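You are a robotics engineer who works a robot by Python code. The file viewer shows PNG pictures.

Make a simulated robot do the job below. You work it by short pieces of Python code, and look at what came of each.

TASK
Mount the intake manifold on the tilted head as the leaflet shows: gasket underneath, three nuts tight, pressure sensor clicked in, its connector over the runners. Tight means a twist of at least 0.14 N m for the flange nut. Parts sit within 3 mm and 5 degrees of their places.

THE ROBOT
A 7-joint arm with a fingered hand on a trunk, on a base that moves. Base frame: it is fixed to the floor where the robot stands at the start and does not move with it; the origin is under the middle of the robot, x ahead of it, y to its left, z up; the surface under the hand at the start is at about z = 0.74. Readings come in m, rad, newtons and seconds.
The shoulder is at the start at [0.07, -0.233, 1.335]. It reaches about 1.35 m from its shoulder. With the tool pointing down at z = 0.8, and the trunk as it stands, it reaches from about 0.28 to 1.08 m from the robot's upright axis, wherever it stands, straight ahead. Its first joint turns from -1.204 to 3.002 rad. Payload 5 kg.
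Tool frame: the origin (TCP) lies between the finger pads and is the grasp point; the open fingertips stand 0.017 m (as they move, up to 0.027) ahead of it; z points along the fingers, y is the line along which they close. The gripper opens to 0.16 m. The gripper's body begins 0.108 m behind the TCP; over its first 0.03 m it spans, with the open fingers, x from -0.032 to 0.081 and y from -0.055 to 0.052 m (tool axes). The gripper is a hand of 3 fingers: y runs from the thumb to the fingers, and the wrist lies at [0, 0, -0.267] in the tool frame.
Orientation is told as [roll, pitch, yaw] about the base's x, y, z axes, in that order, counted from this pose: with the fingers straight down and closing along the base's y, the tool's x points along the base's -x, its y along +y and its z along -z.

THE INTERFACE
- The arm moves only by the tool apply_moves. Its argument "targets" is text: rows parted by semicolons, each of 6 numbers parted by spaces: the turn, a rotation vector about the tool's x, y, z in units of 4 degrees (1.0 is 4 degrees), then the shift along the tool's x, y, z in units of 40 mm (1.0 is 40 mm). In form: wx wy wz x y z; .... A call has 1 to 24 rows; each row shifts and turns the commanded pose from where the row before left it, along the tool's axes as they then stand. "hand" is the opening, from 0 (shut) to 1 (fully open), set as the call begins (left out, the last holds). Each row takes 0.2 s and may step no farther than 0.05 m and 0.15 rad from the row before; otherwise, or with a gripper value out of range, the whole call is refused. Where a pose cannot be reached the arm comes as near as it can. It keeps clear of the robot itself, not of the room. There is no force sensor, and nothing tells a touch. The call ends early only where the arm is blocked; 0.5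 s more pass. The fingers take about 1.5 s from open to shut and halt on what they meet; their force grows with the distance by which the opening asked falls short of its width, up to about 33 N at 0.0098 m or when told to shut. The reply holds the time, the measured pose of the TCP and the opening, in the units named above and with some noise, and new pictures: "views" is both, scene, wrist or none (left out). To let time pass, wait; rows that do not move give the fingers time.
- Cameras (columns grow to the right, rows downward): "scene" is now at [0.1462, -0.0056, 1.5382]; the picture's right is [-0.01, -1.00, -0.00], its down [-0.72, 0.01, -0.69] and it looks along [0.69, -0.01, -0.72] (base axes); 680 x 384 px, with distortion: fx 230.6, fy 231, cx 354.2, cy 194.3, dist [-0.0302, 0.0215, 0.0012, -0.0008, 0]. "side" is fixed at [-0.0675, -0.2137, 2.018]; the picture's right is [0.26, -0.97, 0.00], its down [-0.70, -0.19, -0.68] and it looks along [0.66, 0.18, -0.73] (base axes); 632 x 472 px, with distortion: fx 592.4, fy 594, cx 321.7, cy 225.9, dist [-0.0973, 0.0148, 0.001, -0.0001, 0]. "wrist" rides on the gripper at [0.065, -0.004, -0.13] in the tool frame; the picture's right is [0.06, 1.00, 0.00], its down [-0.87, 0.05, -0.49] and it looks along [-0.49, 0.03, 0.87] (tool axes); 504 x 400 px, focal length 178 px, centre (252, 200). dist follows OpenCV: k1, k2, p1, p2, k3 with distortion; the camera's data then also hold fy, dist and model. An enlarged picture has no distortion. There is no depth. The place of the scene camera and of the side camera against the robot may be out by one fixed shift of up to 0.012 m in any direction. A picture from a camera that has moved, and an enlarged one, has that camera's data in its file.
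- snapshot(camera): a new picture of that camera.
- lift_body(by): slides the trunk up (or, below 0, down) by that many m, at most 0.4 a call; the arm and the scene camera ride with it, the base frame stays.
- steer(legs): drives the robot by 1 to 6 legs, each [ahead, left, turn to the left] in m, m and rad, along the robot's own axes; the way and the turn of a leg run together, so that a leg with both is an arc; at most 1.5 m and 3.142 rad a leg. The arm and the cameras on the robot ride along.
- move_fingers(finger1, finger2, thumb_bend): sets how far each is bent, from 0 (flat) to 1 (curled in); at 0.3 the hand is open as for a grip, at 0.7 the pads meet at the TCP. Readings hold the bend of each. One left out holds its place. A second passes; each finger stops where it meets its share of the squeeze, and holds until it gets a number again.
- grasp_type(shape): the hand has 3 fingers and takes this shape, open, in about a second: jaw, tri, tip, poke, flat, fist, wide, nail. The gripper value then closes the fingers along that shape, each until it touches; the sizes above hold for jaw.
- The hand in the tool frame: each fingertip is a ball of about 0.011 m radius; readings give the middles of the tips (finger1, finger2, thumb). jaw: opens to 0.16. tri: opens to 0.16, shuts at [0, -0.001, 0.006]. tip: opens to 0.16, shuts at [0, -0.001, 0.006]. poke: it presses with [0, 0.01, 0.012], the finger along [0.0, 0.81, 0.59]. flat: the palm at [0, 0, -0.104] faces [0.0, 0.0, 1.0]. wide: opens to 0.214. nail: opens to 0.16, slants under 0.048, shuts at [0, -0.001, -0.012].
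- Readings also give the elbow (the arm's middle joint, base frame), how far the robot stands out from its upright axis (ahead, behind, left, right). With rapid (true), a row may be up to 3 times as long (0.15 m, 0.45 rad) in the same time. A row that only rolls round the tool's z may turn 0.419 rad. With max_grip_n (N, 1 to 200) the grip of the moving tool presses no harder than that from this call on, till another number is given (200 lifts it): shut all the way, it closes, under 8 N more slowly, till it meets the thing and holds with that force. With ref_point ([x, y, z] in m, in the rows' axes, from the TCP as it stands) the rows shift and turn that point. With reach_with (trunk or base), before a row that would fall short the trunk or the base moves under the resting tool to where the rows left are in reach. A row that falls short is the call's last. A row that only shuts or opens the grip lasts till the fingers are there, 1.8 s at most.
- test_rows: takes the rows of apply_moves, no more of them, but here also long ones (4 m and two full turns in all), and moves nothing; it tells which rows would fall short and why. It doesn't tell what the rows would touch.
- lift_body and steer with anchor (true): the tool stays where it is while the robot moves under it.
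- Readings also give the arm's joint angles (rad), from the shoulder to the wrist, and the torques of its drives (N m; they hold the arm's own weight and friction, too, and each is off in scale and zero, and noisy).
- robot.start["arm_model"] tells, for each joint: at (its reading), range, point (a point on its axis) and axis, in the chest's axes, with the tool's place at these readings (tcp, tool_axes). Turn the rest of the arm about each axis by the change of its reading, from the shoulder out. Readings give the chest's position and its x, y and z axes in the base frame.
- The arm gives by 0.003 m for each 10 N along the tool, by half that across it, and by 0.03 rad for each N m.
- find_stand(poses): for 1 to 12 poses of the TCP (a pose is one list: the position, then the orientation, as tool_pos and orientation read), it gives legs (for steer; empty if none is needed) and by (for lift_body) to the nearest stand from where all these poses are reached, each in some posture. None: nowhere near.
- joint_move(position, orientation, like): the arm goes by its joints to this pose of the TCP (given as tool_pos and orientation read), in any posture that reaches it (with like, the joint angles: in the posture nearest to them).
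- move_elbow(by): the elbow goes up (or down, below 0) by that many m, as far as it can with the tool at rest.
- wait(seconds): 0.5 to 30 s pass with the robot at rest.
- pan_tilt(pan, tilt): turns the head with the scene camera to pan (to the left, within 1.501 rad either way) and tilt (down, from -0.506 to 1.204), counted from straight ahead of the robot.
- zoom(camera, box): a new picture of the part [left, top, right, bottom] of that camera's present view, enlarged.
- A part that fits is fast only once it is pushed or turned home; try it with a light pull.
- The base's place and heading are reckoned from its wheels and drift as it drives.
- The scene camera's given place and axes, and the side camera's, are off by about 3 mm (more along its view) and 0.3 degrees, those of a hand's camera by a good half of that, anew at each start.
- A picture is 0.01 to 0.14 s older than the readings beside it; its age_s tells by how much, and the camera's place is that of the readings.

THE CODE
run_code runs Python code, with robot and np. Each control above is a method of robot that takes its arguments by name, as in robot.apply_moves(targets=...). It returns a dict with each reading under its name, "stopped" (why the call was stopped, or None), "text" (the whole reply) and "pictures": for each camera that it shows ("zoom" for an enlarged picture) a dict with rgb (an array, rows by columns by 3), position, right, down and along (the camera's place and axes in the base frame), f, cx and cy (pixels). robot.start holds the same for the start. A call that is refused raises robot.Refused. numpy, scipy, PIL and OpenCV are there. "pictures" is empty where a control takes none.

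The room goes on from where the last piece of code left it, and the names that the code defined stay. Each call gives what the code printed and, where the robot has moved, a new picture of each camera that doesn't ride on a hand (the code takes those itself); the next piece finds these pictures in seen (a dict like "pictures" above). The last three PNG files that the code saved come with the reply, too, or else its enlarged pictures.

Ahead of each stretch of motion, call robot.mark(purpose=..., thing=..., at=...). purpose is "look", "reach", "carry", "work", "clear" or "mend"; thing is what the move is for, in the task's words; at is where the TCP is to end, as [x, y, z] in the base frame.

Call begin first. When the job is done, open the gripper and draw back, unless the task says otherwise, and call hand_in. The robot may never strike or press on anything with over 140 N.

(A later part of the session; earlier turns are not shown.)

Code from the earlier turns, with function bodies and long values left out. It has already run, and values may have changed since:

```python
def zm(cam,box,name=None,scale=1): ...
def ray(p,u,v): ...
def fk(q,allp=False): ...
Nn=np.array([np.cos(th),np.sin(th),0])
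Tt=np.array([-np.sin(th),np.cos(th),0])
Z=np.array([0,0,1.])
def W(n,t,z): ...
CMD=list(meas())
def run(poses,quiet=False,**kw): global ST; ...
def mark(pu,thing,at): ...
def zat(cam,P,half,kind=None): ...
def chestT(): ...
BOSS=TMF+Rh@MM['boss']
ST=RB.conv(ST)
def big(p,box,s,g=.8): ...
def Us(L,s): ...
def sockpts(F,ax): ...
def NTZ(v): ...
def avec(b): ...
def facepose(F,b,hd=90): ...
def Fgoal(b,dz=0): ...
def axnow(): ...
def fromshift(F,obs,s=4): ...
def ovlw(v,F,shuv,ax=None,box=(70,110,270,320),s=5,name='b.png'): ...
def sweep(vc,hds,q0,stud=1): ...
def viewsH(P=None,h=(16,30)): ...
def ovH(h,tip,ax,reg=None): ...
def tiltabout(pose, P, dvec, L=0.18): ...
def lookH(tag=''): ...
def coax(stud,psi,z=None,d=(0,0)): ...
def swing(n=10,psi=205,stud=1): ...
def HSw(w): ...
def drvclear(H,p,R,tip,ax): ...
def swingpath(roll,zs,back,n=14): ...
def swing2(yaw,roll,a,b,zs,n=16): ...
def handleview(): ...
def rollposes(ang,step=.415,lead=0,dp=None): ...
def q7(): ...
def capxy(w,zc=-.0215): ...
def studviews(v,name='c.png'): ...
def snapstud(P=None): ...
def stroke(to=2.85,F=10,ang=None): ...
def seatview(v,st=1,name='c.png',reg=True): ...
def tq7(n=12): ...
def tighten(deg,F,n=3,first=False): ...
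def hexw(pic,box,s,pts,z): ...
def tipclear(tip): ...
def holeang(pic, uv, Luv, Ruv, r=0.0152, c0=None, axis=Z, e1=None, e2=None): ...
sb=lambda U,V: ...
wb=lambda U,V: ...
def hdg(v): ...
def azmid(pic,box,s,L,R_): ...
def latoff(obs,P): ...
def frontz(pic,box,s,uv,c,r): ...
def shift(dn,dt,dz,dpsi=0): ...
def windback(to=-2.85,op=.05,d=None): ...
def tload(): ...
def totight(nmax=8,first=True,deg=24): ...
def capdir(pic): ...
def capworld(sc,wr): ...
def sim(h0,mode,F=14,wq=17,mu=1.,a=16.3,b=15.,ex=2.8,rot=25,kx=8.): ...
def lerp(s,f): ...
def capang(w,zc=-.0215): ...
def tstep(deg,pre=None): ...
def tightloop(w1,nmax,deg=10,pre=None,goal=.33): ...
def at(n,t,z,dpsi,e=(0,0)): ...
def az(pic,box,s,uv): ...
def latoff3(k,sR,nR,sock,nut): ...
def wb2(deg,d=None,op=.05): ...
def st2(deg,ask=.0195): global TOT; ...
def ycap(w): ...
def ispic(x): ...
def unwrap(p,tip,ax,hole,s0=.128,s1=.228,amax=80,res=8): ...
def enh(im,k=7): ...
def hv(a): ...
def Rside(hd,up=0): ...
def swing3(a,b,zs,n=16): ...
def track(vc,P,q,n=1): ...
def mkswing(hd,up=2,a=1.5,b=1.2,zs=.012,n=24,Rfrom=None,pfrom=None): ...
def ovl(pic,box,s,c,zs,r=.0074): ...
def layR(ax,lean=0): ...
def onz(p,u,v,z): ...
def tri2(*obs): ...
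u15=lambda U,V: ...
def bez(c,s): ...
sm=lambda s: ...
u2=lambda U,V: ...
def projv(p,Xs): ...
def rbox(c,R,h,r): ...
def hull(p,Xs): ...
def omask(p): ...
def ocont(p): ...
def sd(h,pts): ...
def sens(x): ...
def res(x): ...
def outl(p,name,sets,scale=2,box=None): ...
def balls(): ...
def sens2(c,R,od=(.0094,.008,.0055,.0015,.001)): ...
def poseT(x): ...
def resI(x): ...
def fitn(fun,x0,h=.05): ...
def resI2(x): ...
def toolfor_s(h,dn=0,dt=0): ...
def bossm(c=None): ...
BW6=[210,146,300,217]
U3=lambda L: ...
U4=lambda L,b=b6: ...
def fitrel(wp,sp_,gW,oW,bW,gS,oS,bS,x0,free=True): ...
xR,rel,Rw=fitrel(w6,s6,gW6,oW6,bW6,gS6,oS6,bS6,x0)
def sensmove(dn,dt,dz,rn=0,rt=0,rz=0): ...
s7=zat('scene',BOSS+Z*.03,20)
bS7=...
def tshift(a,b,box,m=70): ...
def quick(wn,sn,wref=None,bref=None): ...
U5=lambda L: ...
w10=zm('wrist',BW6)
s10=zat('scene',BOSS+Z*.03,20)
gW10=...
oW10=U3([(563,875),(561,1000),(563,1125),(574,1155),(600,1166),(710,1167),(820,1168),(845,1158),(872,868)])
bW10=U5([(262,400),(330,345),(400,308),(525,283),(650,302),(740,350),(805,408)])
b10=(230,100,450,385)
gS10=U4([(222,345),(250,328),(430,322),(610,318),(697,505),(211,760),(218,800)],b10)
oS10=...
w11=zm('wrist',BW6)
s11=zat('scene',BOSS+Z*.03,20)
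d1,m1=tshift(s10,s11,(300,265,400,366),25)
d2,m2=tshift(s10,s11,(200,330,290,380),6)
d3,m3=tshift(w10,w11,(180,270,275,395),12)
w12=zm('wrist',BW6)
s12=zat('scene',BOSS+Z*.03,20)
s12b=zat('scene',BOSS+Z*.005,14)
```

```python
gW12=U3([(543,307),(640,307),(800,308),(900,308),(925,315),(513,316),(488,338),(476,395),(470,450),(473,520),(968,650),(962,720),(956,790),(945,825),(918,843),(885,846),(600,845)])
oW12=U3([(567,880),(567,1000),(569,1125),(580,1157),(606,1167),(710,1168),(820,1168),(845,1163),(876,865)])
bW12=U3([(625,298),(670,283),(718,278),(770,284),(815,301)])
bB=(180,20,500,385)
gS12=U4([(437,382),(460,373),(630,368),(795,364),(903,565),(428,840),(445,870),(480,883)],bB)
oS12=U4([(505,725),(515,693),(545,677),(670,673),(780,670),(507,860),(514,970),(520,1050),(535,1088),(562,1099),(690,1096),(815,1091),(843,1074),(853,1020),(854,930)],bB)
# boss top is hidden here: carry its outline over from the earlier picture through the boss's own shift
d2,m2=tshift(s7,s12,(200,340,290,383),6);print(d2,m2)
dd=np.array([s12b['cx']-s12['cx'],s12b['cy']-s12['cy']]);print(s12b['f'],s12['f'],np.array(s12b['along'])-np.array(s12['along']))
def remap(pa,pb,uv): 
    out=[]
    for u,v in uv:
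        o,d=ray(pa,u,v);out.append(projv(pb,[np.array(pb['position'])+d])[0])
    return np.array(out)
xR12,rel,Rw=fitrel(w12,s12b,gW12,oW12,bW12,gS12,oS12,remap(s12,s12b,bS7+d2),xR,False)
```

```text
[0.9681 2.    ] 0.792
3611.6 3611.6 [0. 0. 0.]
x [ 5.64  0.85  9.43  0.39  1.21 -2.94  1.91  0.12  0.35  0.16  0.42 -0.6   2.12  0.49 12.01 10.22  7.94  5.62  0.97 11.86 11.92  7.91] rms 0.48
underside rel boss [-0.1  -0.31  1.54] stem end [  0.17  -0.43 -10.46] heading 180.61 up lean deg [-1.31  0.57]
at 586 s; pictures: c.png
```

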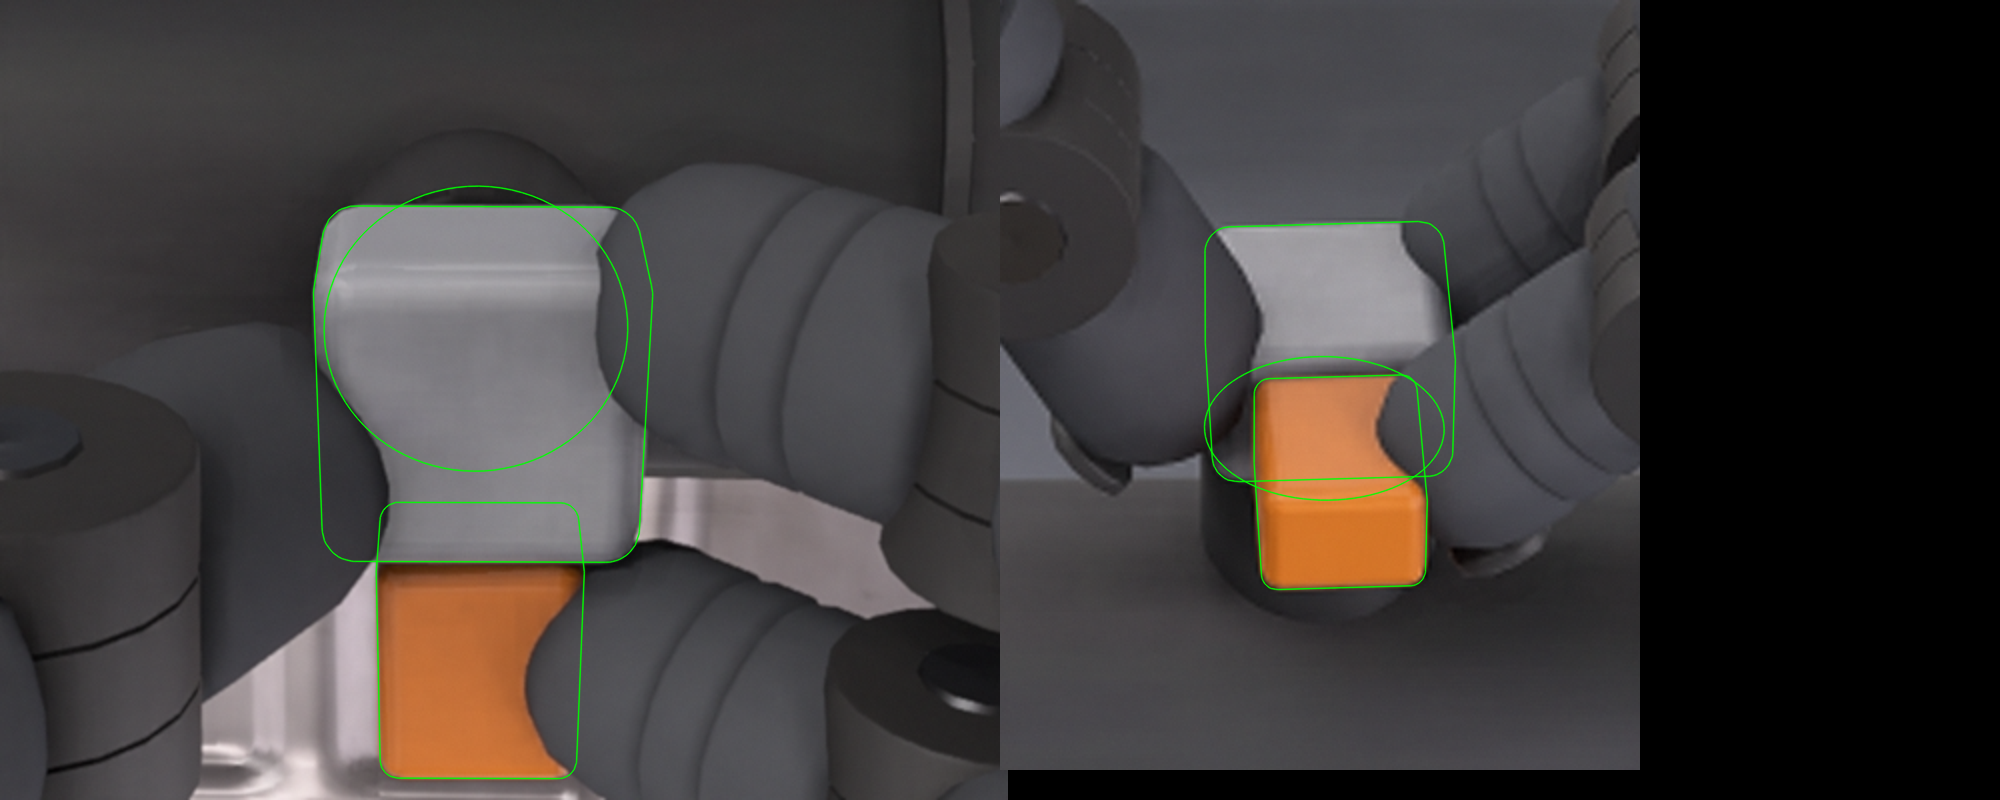

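```python
tq0=np.array([46.2,0.2,20.1,-3.6,.17,-.61,.4])
def Fz():
    q=np.array(ST['joint angles']);J=[]
    for i in range(7):
        dq=np.zeros(7);dq[i]=1e-4;J.append((chestT()[1]@(fk(q+dq)[0]-fk(q)[0]))/1e-4)
    J=np.array(J);wt=1/np.array([1,1,1,.8,.2,.2,.1]);F=np.linalg.lstsq(J*wt[:,None],(np.array(ST['joint torques'])-tq0)*wt,rcond=None)[0]
    return (-F@np.c_[Nn,Tt,Z]).round(1)
print('force on hand',Fz())
r=run([sensmove(0,0,-4*s) for s in (.25,.5,.75,1,1)]);print('force on hand',Fz())
w13=zm('wrist',BW6);s13=zat('scene',BOSS+Z*.005,14)
print(tshift(s12b,s13,(300,185,400,300),25),tshift(s12b,s13,(150,225,300,320),8),tshift(w12,w13,(180,270,275,395),12))
big(w13,(0,0,504,400),3,.6).save('a.png');big(s13,bB,4).save('b.png')
```

```text
force on hand [-0.2  0.5  3.7]
t 586.6 stopped None ntz [0.9422 0.4241 1.1358] err mm [-3.46  0.46  0.2 ] rot mrad [-9.8 -1.3  2.3] w 0.0155
  q [2.178, 0.326, -2.105, 1.838, -1.133, 0.452, -1.653] tq [41.05, -1.74, 16.84, -0.98, 0.37, -0.07, 0.29] 
  tips [[0.0147, 0.0175, 0.0054], [-0.0144, 0.0162, 0.0051], [-0.0006, -0.0171, 0.0032]] bend [0.67, 0.68, 0.67]
force on hand [ 1.8 -0.6  7.9]
(array([-2.4571, -0.0449], dtype=float32), 0.995) (array([-1.5186,  2.6366], dtype=float32), 0.977) (array([0.8601, 1.7525], dtype=float32), 0.983)
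at 587 s; pictures: scene, side, a.png, b.png
```

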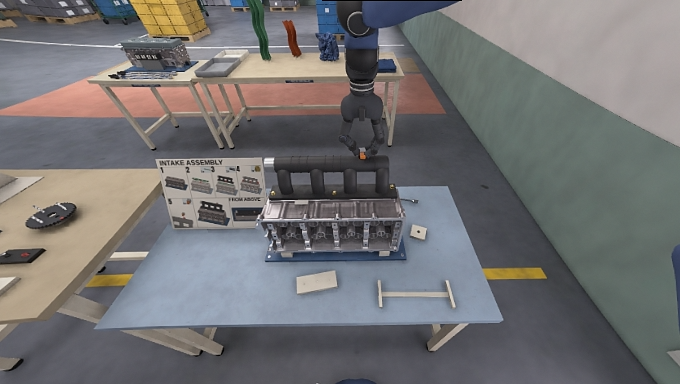

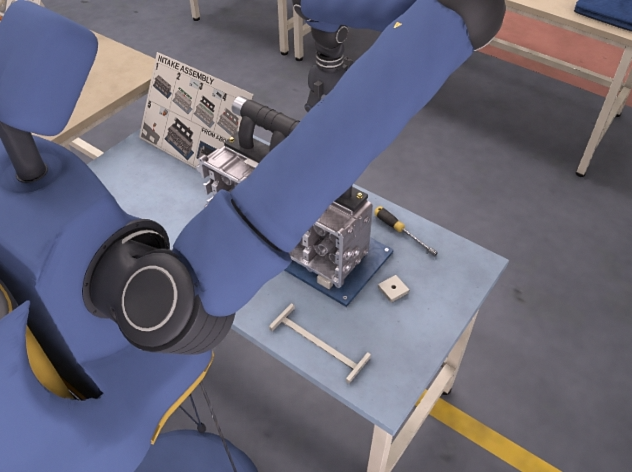

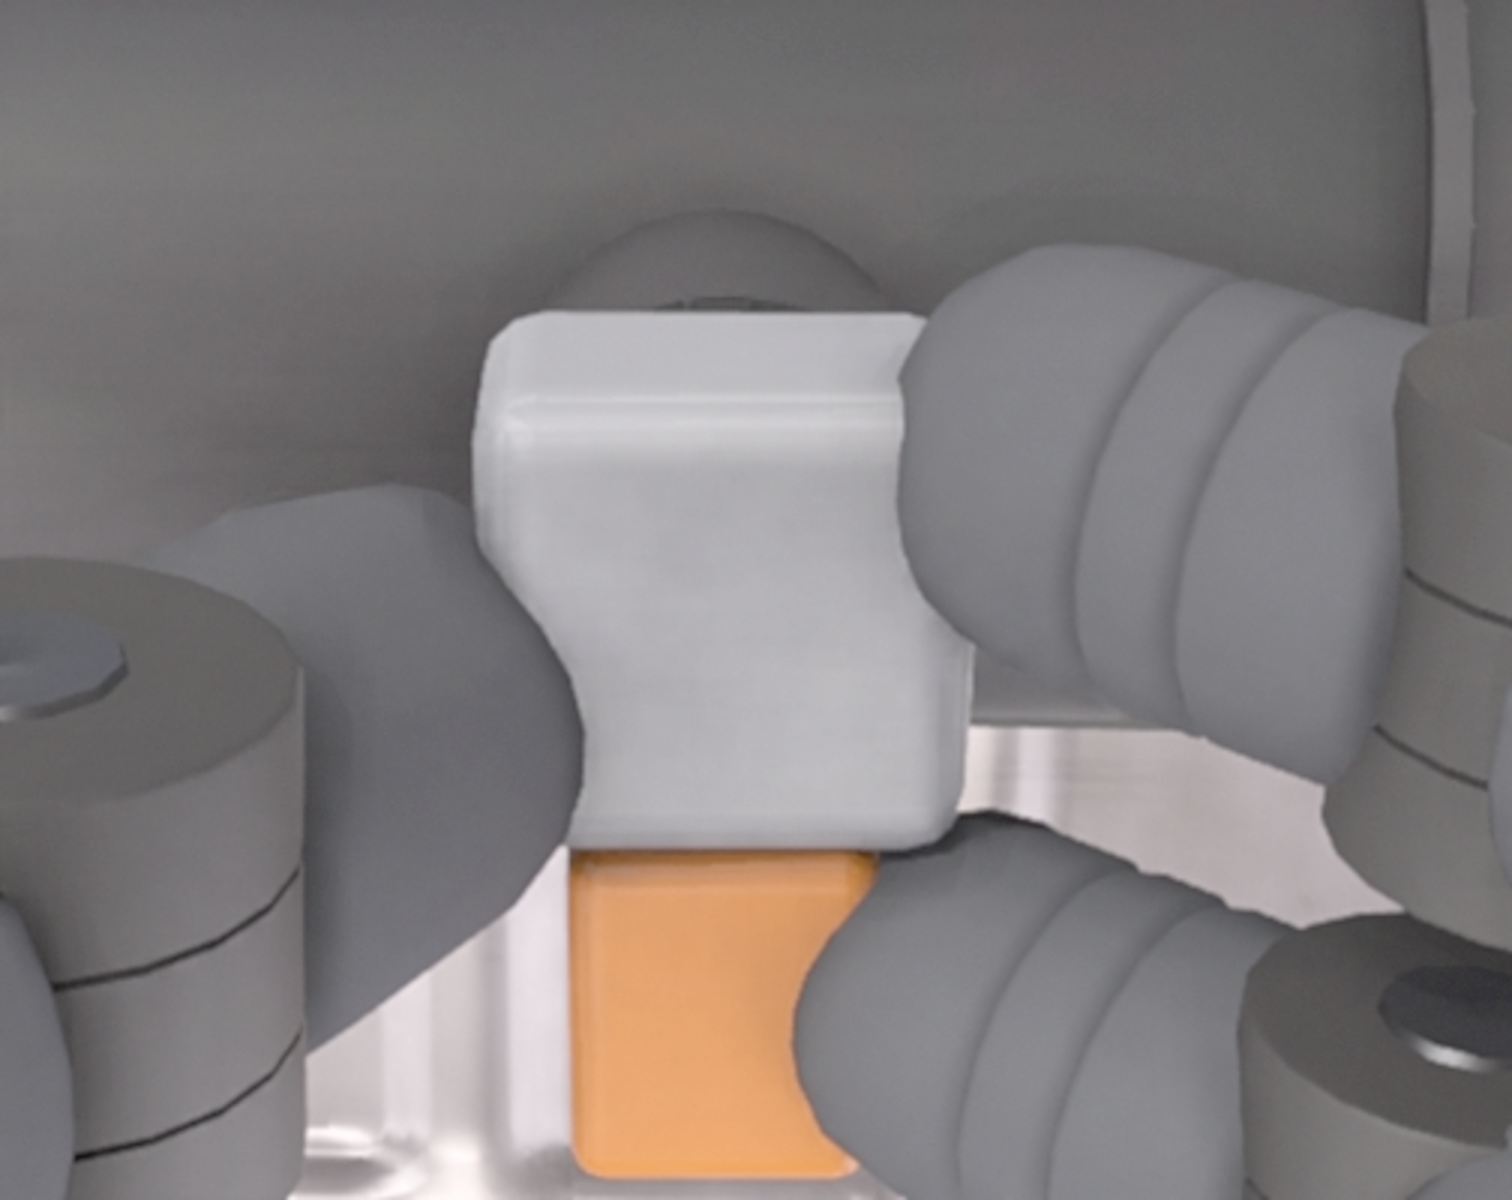

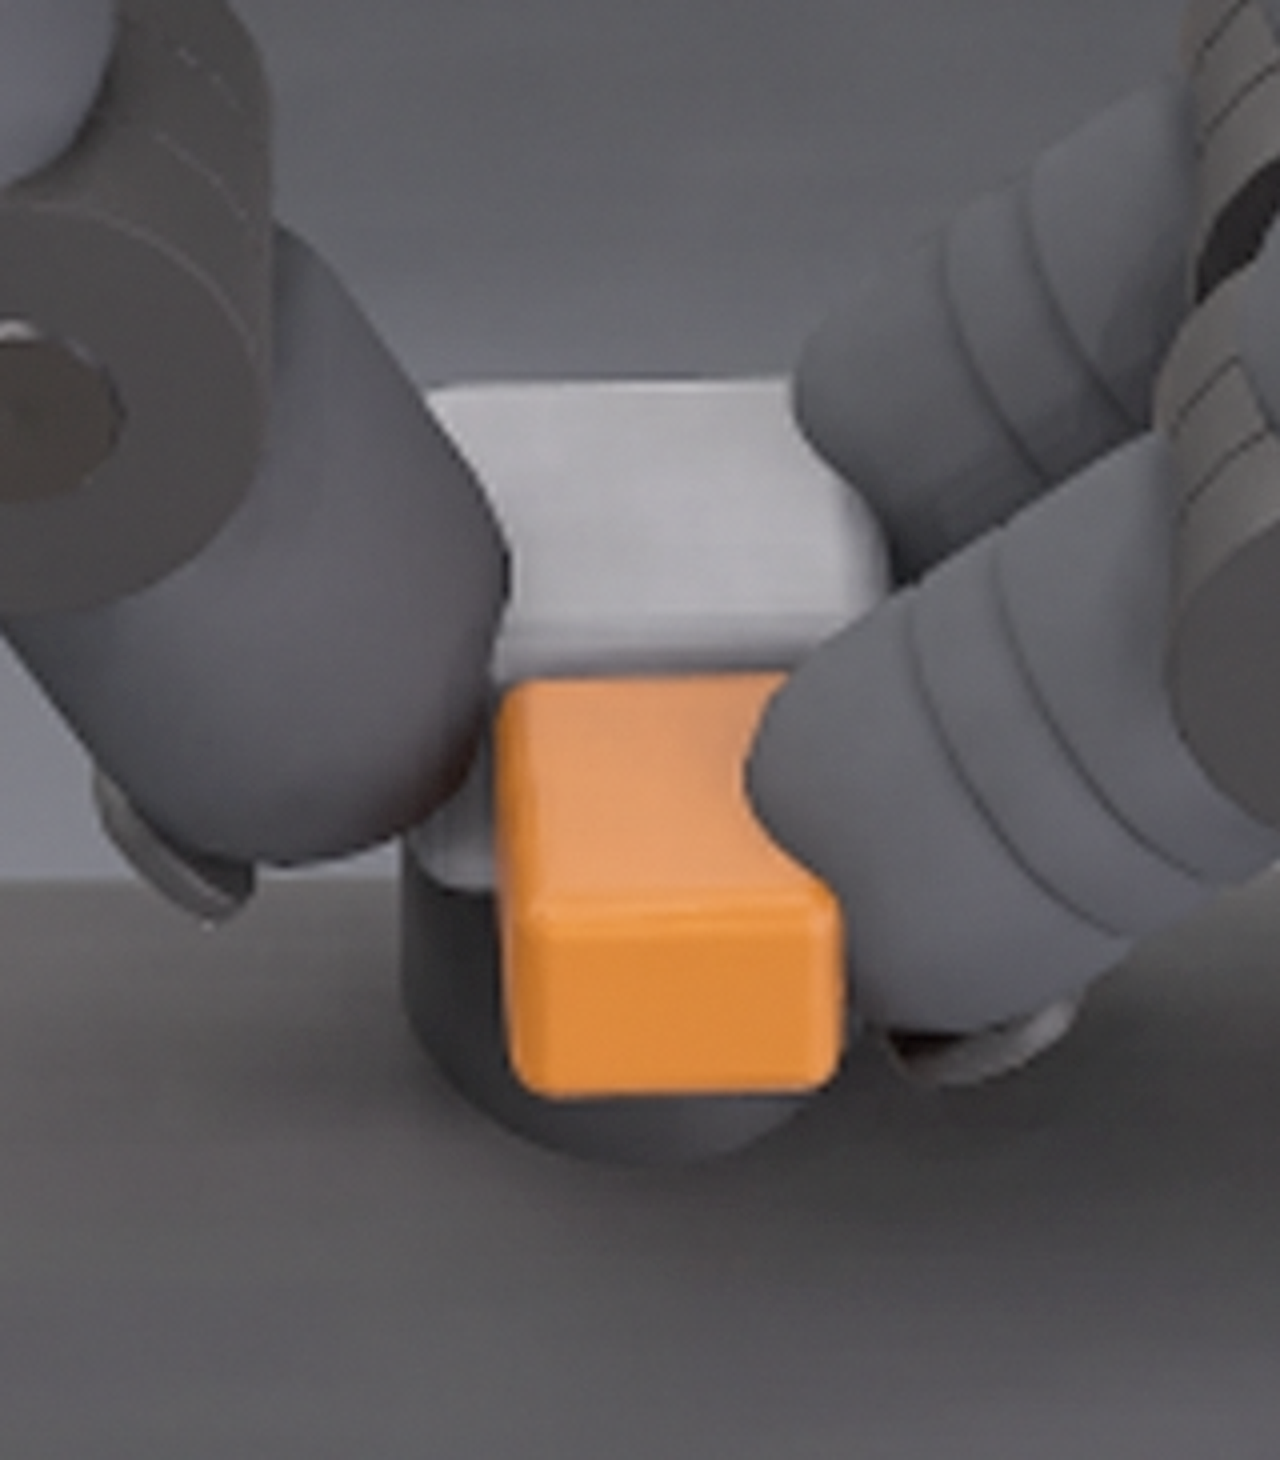

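```python
r=run([sensmove(0,0,-4.5*s) for s in (.25,.5,.75,1,1)]);print('force on hand',Fz())
w14=zm('wrist',BW6);s14=zat('scene',BOSS+Z*.005,14)
print(tshift(s13,s14,(300,185,400,300),25),tshift(s13,s14,(270,260,400,330),8),tshift(w13,w14,(180,270,275,395),12))
big(w14,(0,0,504,400),3,.6).save('a.png');big(s14,bB,4).save('b.png')
```

```text
t 587.7 stopped None ntz [0.9437 0.4243 1.1352] err mm [-1.97  0.72  4.1 ] rot mrad [-9.9 -3.3  2.3] w 0.0157
  q [2.176, 0.326, -2.105, 1.838, -1.131, 0.45, -1.653] tq [34.22, -2.75, 14.8, 1.49, 0.53, -0.11, 0.23] 
  tips [[0.0147, 0.0175, 0.0054], [-0.0144, 0.0162, 0.0051], [0.0003, -0.0164, 0.0033]] bend [0.67, 0.68, 0.67]
force on hand [ 1.7 -1.1 17.4]
(array([-0.1661, -0.1106], dtype=float32), 0.998) (array([-0.3167, -0.1592], dtype=float32), 0.999) (array([0.6377, 2.5992], dtype=float32), 0.993)
at 588 s; pictures: scene, side, a.png, b.png
```

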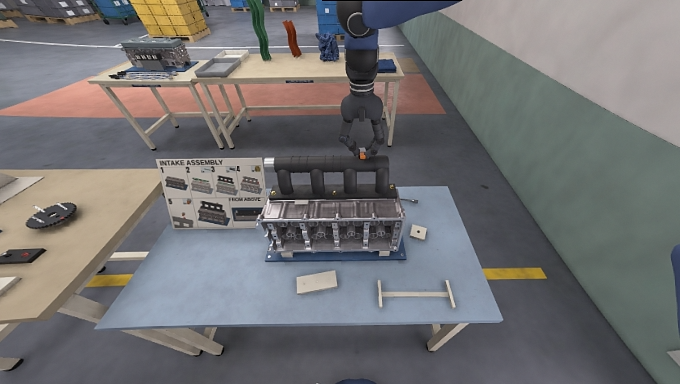

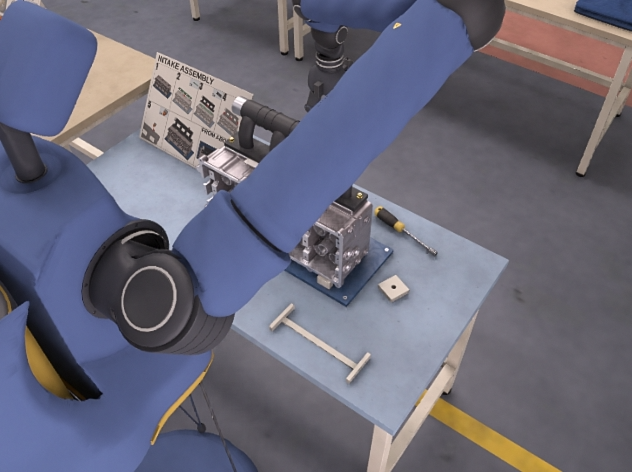

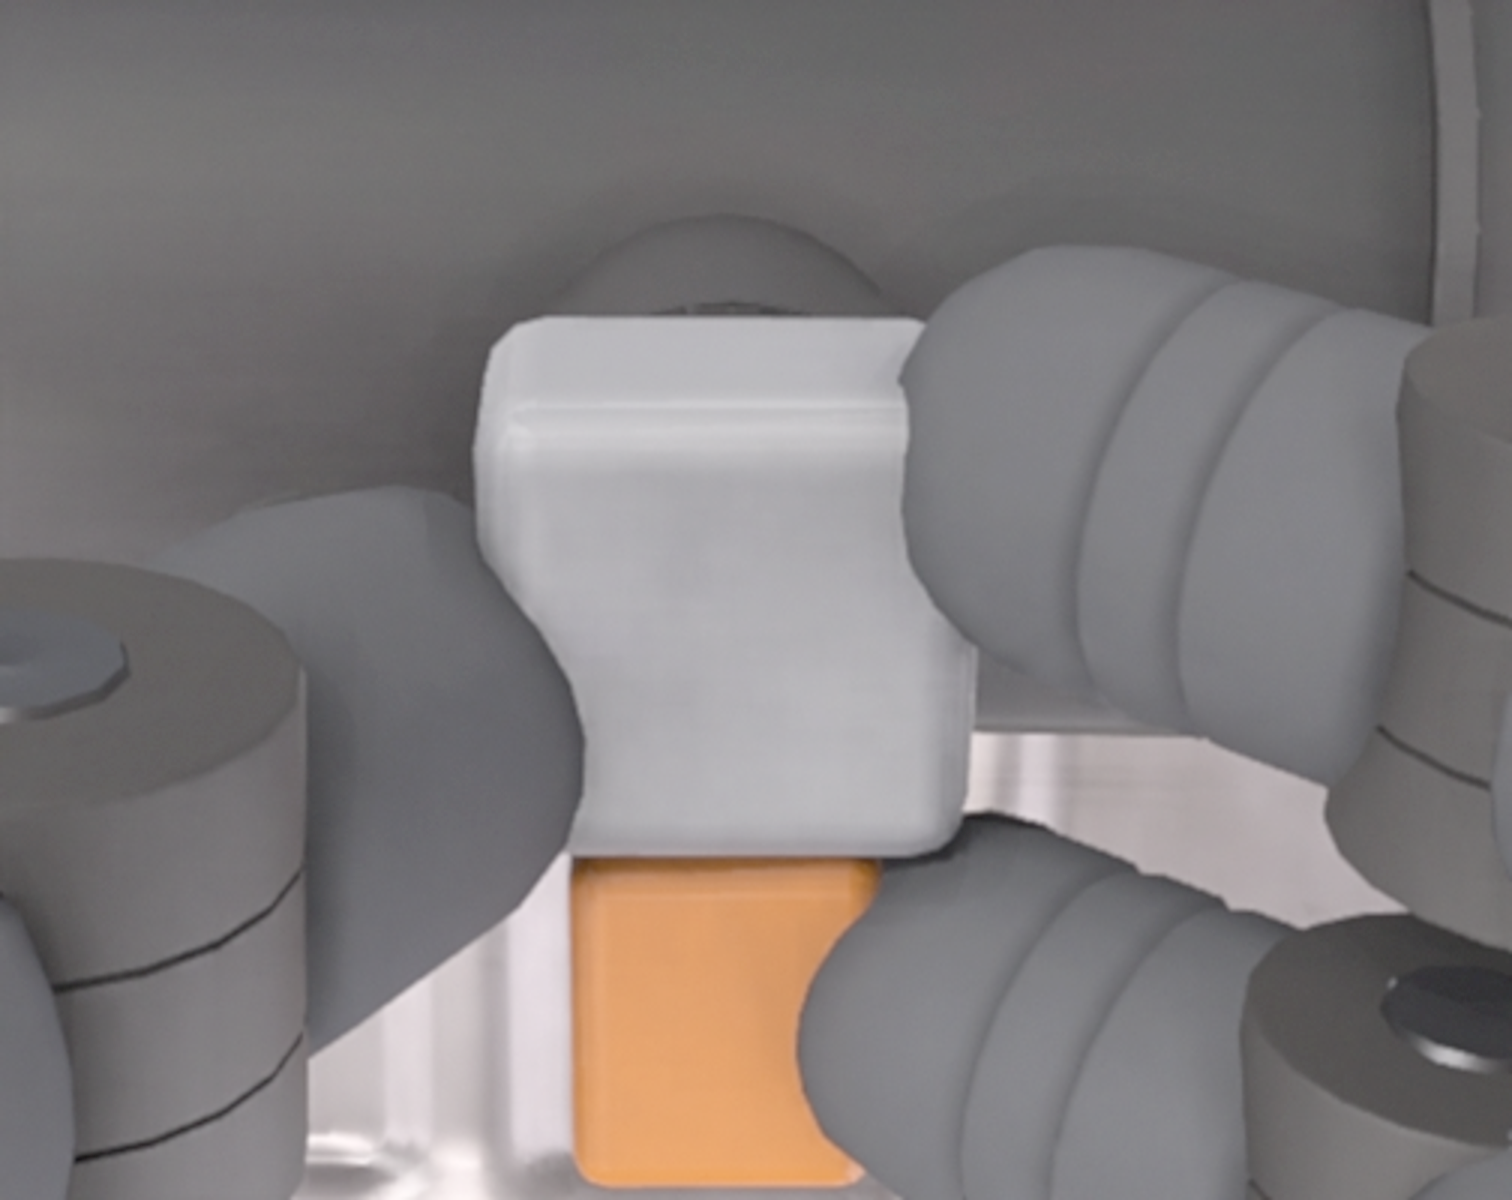

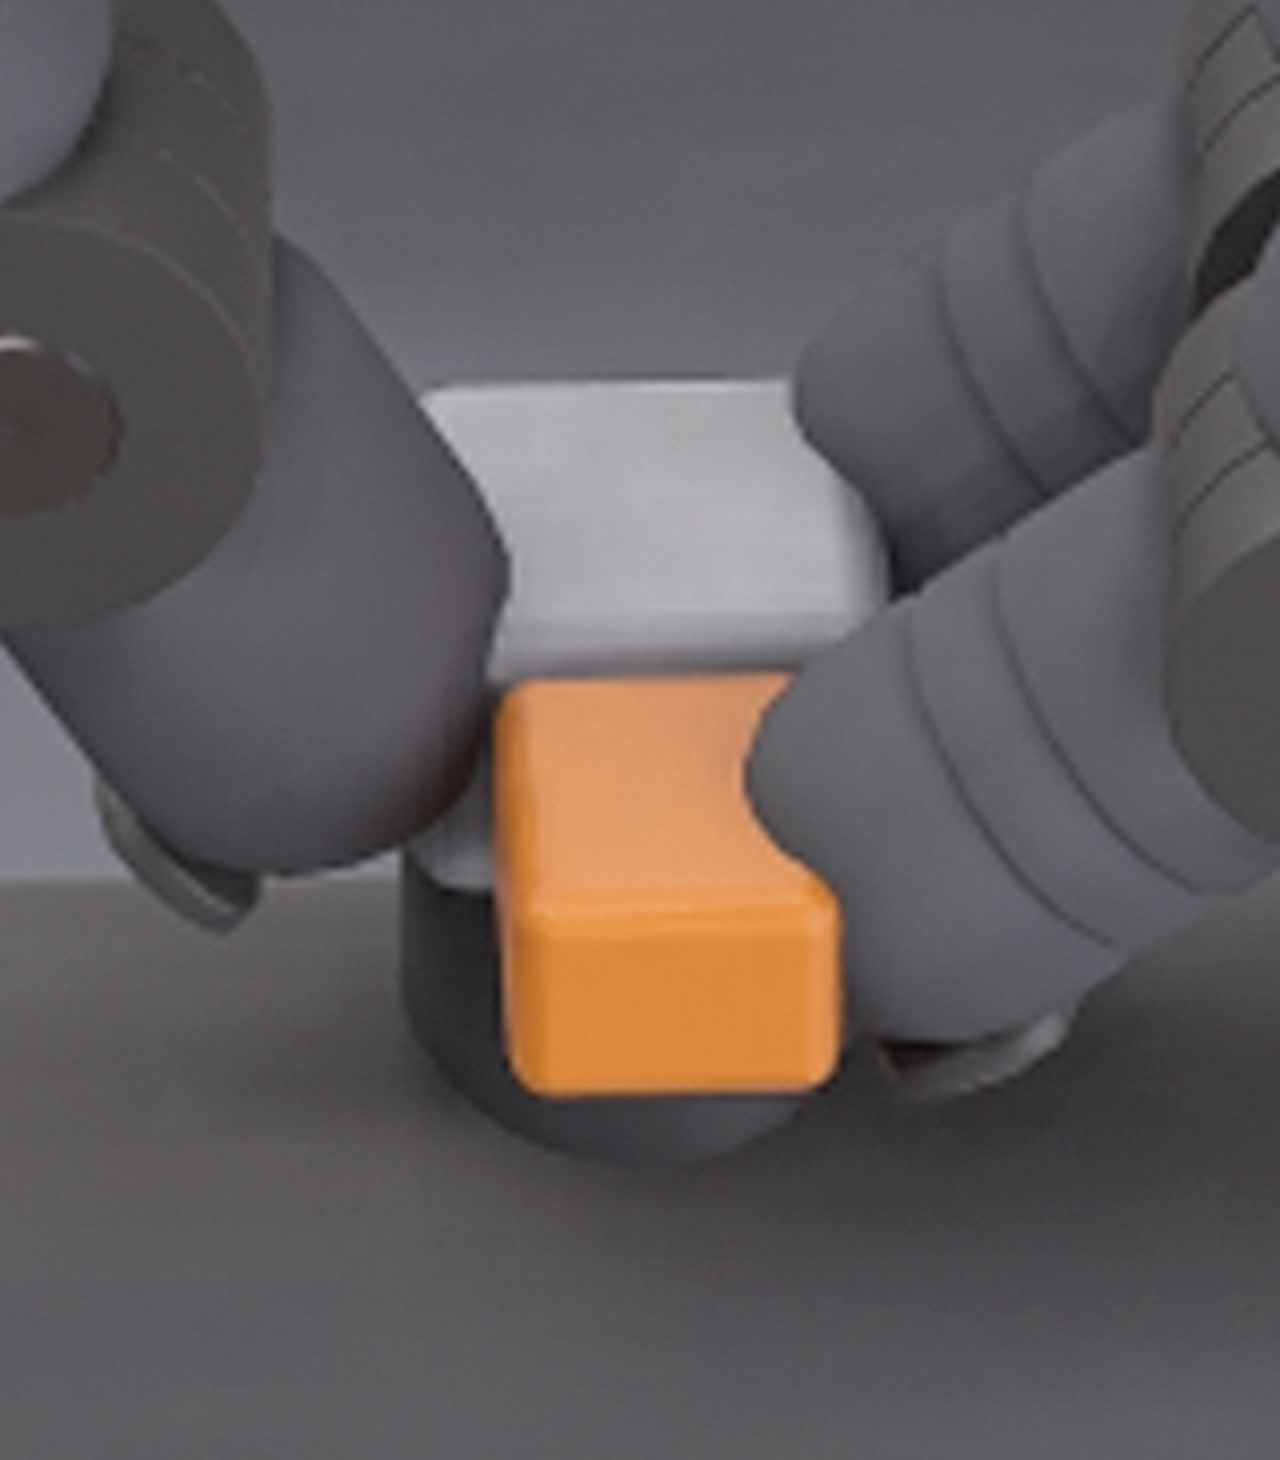

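```python
gW14=U3([(548,317),(640,317),(800,317),(905,318),(925,323),(519,325),(492,348),(480,400),(474,455),(478,525),(977,660),(972,730),(966,800),(953,835),(927,854),(890,857),(600,856)])
oW14=U3([(571,890),(571,1010),(574,1145),(585,1176),(612,1186),(720,1186),(830,1186),(858,1178),(881,875)])
bW14=U3([(665,312),(695,305),(728,302),(765,305),(797,314)])
gS14=U4([(422,400),(445,388),(620,383),(785,380),(891,575),(415,850),(435,878),(470,890)],bB)
oS14=U4([(495,730),(505,698),(535,682),(660,678),(775,674),(496,860),(503,970),(508,1048),(523,1085),(550,1097),(680,1094),(805,1089),(832,1071),(842,1020),(843,930)],bB)
d2=tshift(s12b,s14,(270,290,400,330),8);print(d2)
xR14,rel,Rw=fitrel(w14,s14,gW14,oW14,bW14,gS14,oS14,remap(s12,s12b,bS7+[0.1,2.2])+d2[0],xR,False)
r=run([sensmove(0,0,z) for z in (3,6,8.5,10,11.5,11.5)]);print('force on hand',Fz())
w15=zm('wrist',BW6);s15=zat('scene',BOSS+Z*.005,14)
print(tshift(s14,s15,(300,185,400,300),25),tshift(s14,s15,(270,290,400,330),8),tshift(w14,w15,(180,270,275,395),12))
big(w15,(0,0,504,400),3,.6).save('a.png');big(s15,bB,4).save('b.png')
```

```text
(array([-2.5552, -0.5298], dtype=float32), 0.991)
x [ 5.61  1.13  8.23  0.64  0.04 -2.93  1.3  -1.08 -0.33  0.36  0.74 -0.49 -0.43 -0.2  12.01 10.21  7.94  5.62  0.97 11.85 11.93  7.91] rms 0.48
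underside rel boss [ 0.17 -0.37  0.43] stem end [  0.15  -0.42 -11.57] heading 180.70 up lean deg [0.12 0.22]
t 589.0 stopped None ntz [0.9422 0.4238 1.1371] err mm [-3.5   0.24 -5.5 ] rot mrad [-9.7  0.7  2.4] w 0.0149
  q [2.18, 0.328, -2.101, 1.841, -1.136, 0.454, -1.653] tq [50.14, 1.64, 22.42, -2.5, -0.44, 0.1, 0.35] 
  tips [[0.0147, 0.0175, 0.0054], [-0.0144, 0.0162, 0.0051], [-0.0001, -0.0168, 0.0047]] bend [0.66, 0.68, 0.67]
force on hand [ 3.3  1.4 -6.8]
(array([ 0.435 , -0.4103], dtype=float32), 0.994) (array([ 0.5852, -0.3632], dtype=float32), 0.994) (array([-2.039, -7.211], dtype=float32), 0.989)
at 589 s; pictures: scene, side, c.png, a.png, b.png
```

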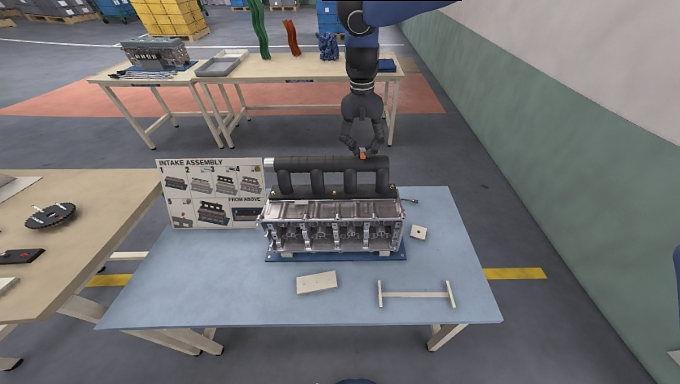

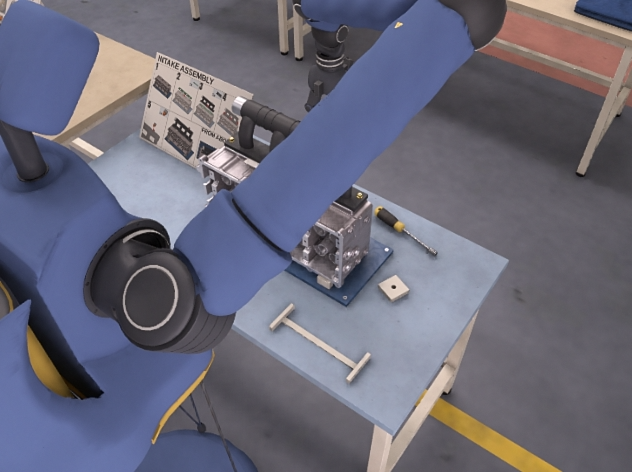

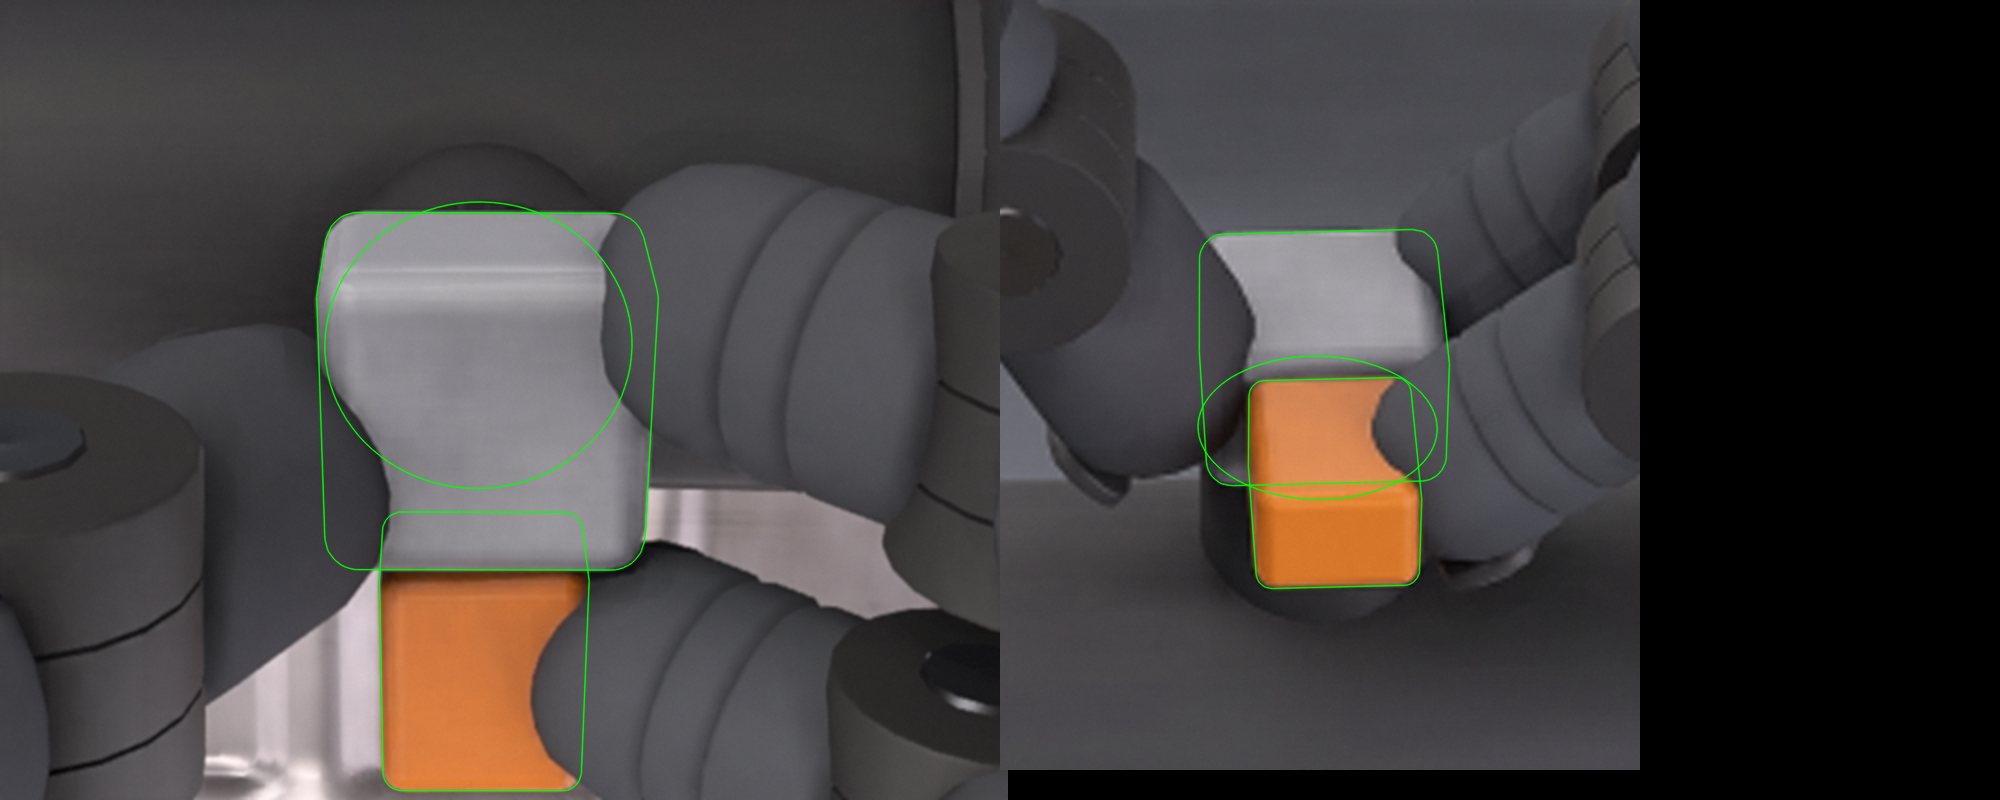

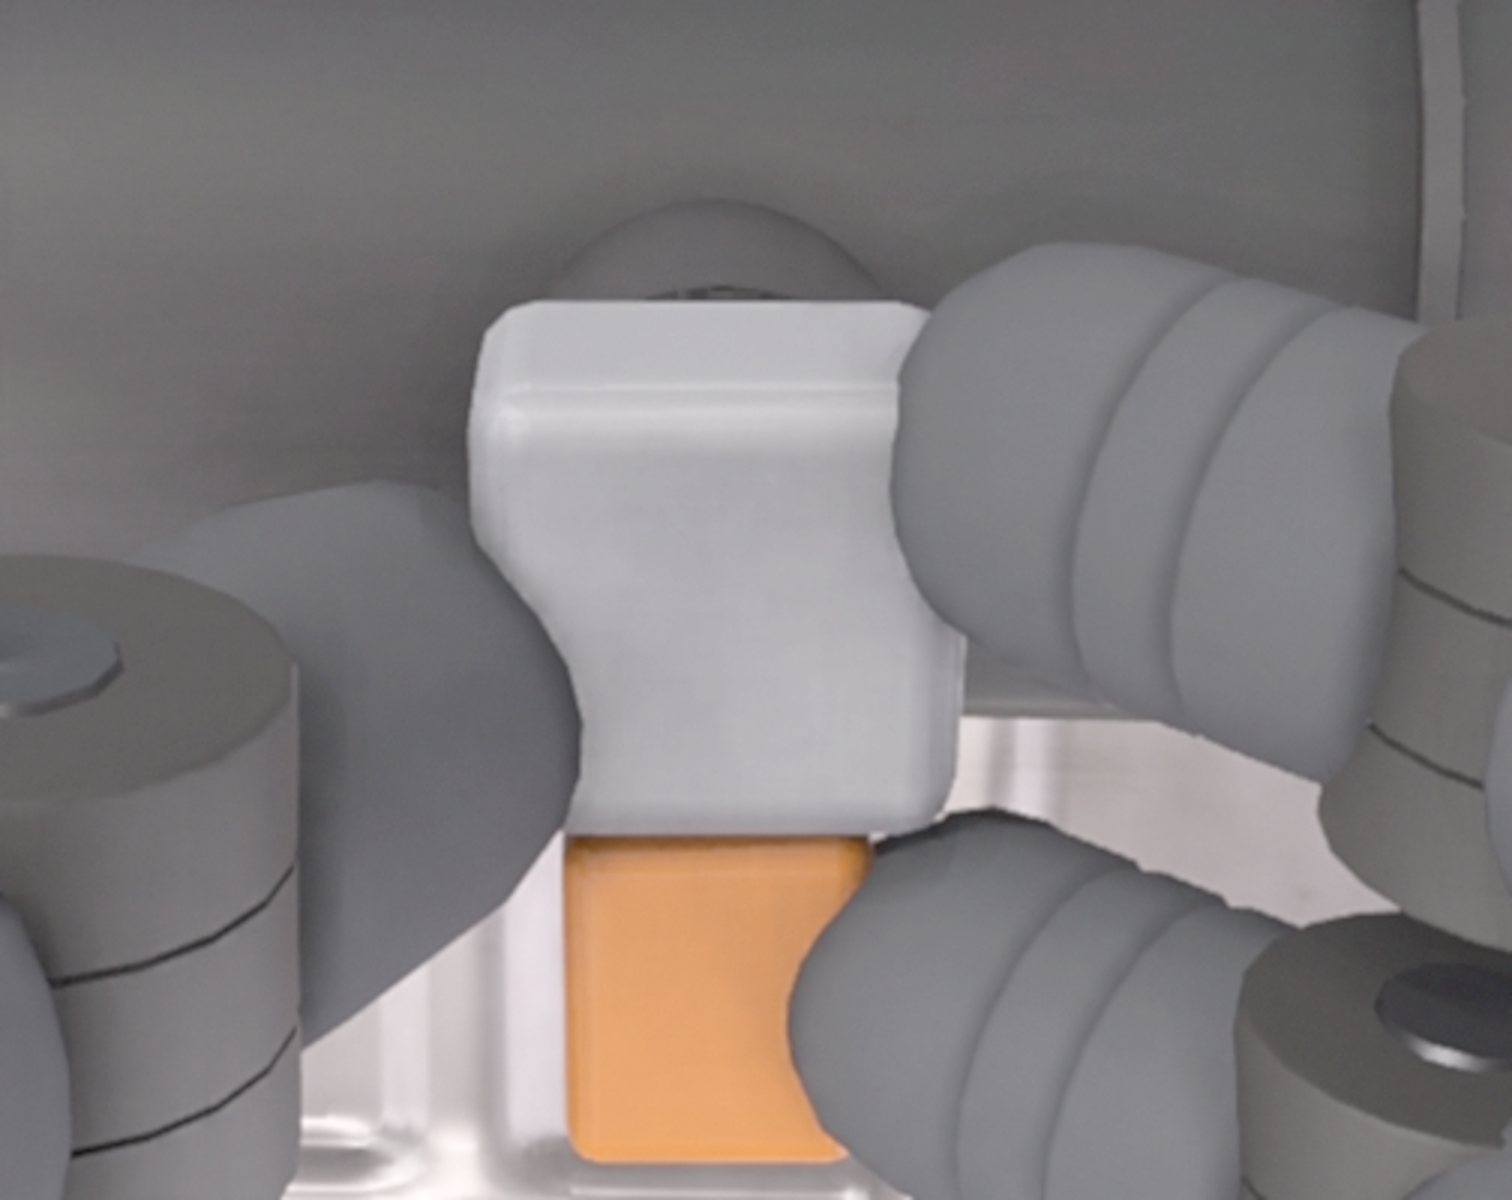

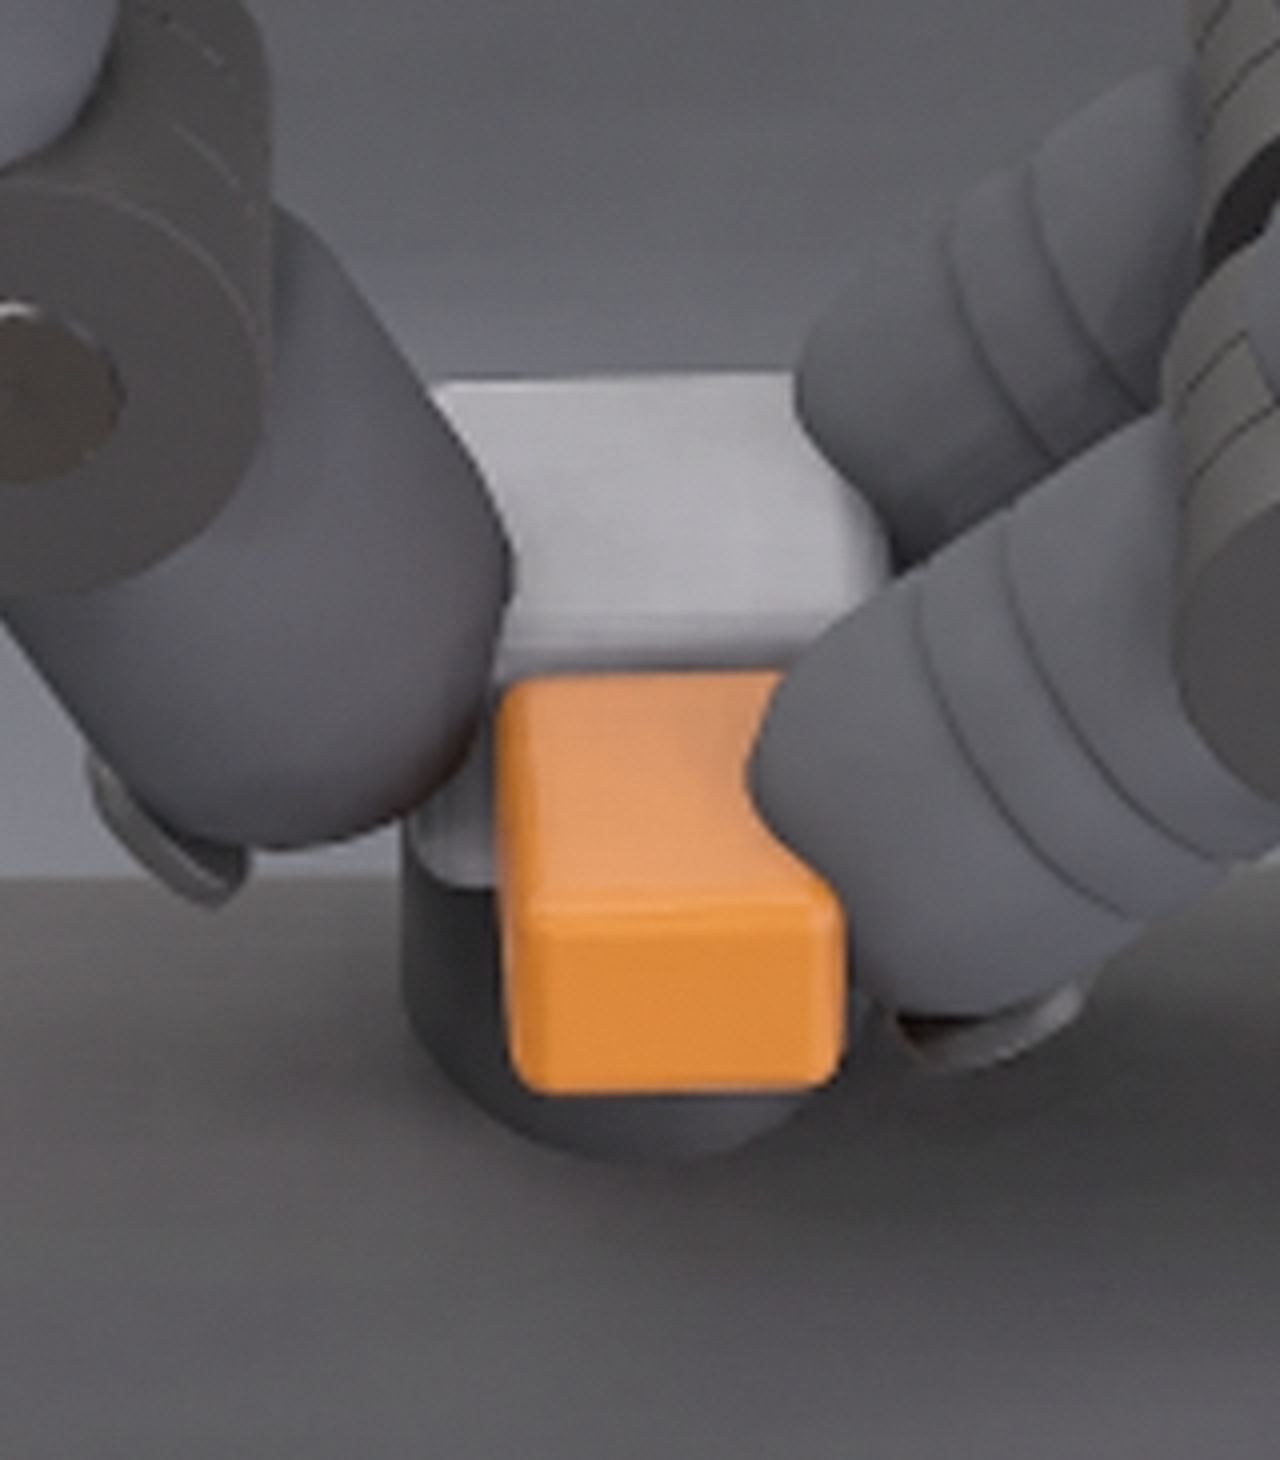

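```python
pEnd=W(.80,.08,1.24)
mark('clear','pressure sensor',pEnd)
r=run([(CMD[0],CMD[1])],hand=.055/.16,max_grip_n=200)
if ST['width']<.045: r=run([(CMD[0],CMD[1])]*3)
assert ST['width']>.045
pA,RA=CMD[0].copy(),CMD[1].copy()
P=[(pA+Z*z,RA) for z in (.008,.022,.042)]
r=run(P+[(pA+Z*.06,RA)])
wF=zm('wrist',[170,120,340,255]);big(wF,(0,0,504,400),2,.7).save('a.png')
sF=zat('scene',BOSS+Z*.005,14);big(sF,bB,3).save('b.png')
print(tshift(s15,sF,(300,230,400,300),25),tshift(s15,sF,(270,290,400,330),8))
```

```text
t 590.4 stopped None ntz [0.9419 0.4236 1.1399] err mm [-3.72 -0.04 -2.7 ] rot mrad [-9.8 -1.3  2.3] w 0.055
  q [2.182, 0.328, -2.1, 1.841, -1.138, 0.457, -1.653] tq [46.88, 0.75, 20.64, -3.94, 0.21, -0.53, 0.42] 
  tips [[0.0153, 0.0377, 0.0062], [-0.0156, 0.0383, 0.0057], [0.0005, -0.0396, 0.0043]] bend [0.56, 0.56, 0.56]
t 591.7 stopped None ntz [0.9424 0.4255 1.2002] err mm [-3.28  1.88 -2.4 ] rot mrad [-9.8 -1.3  2.3] w 0.0554
  q [2.25, 0.326, -2.077, 1.812, -1.18, 0.541, -1.684] tq [43.74, 2.6, 20.47, -4.76, 0.3, -0.52, 0.42] 
  tips [[0.0153, 0.0377, 0.0062], [-0.0156, 0.0383, 0.0057], [0.0005, -0.0396, 0.0043]] bend [0.56, 0.56, 0.56]
(array([-0.148 ,  0.2934], dtype=float32), 0.932) (array([-0.2218,  0.2343], dtype=float32), 0.976)
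at 592 s; pictures: scene, side, a.png, b.png
```

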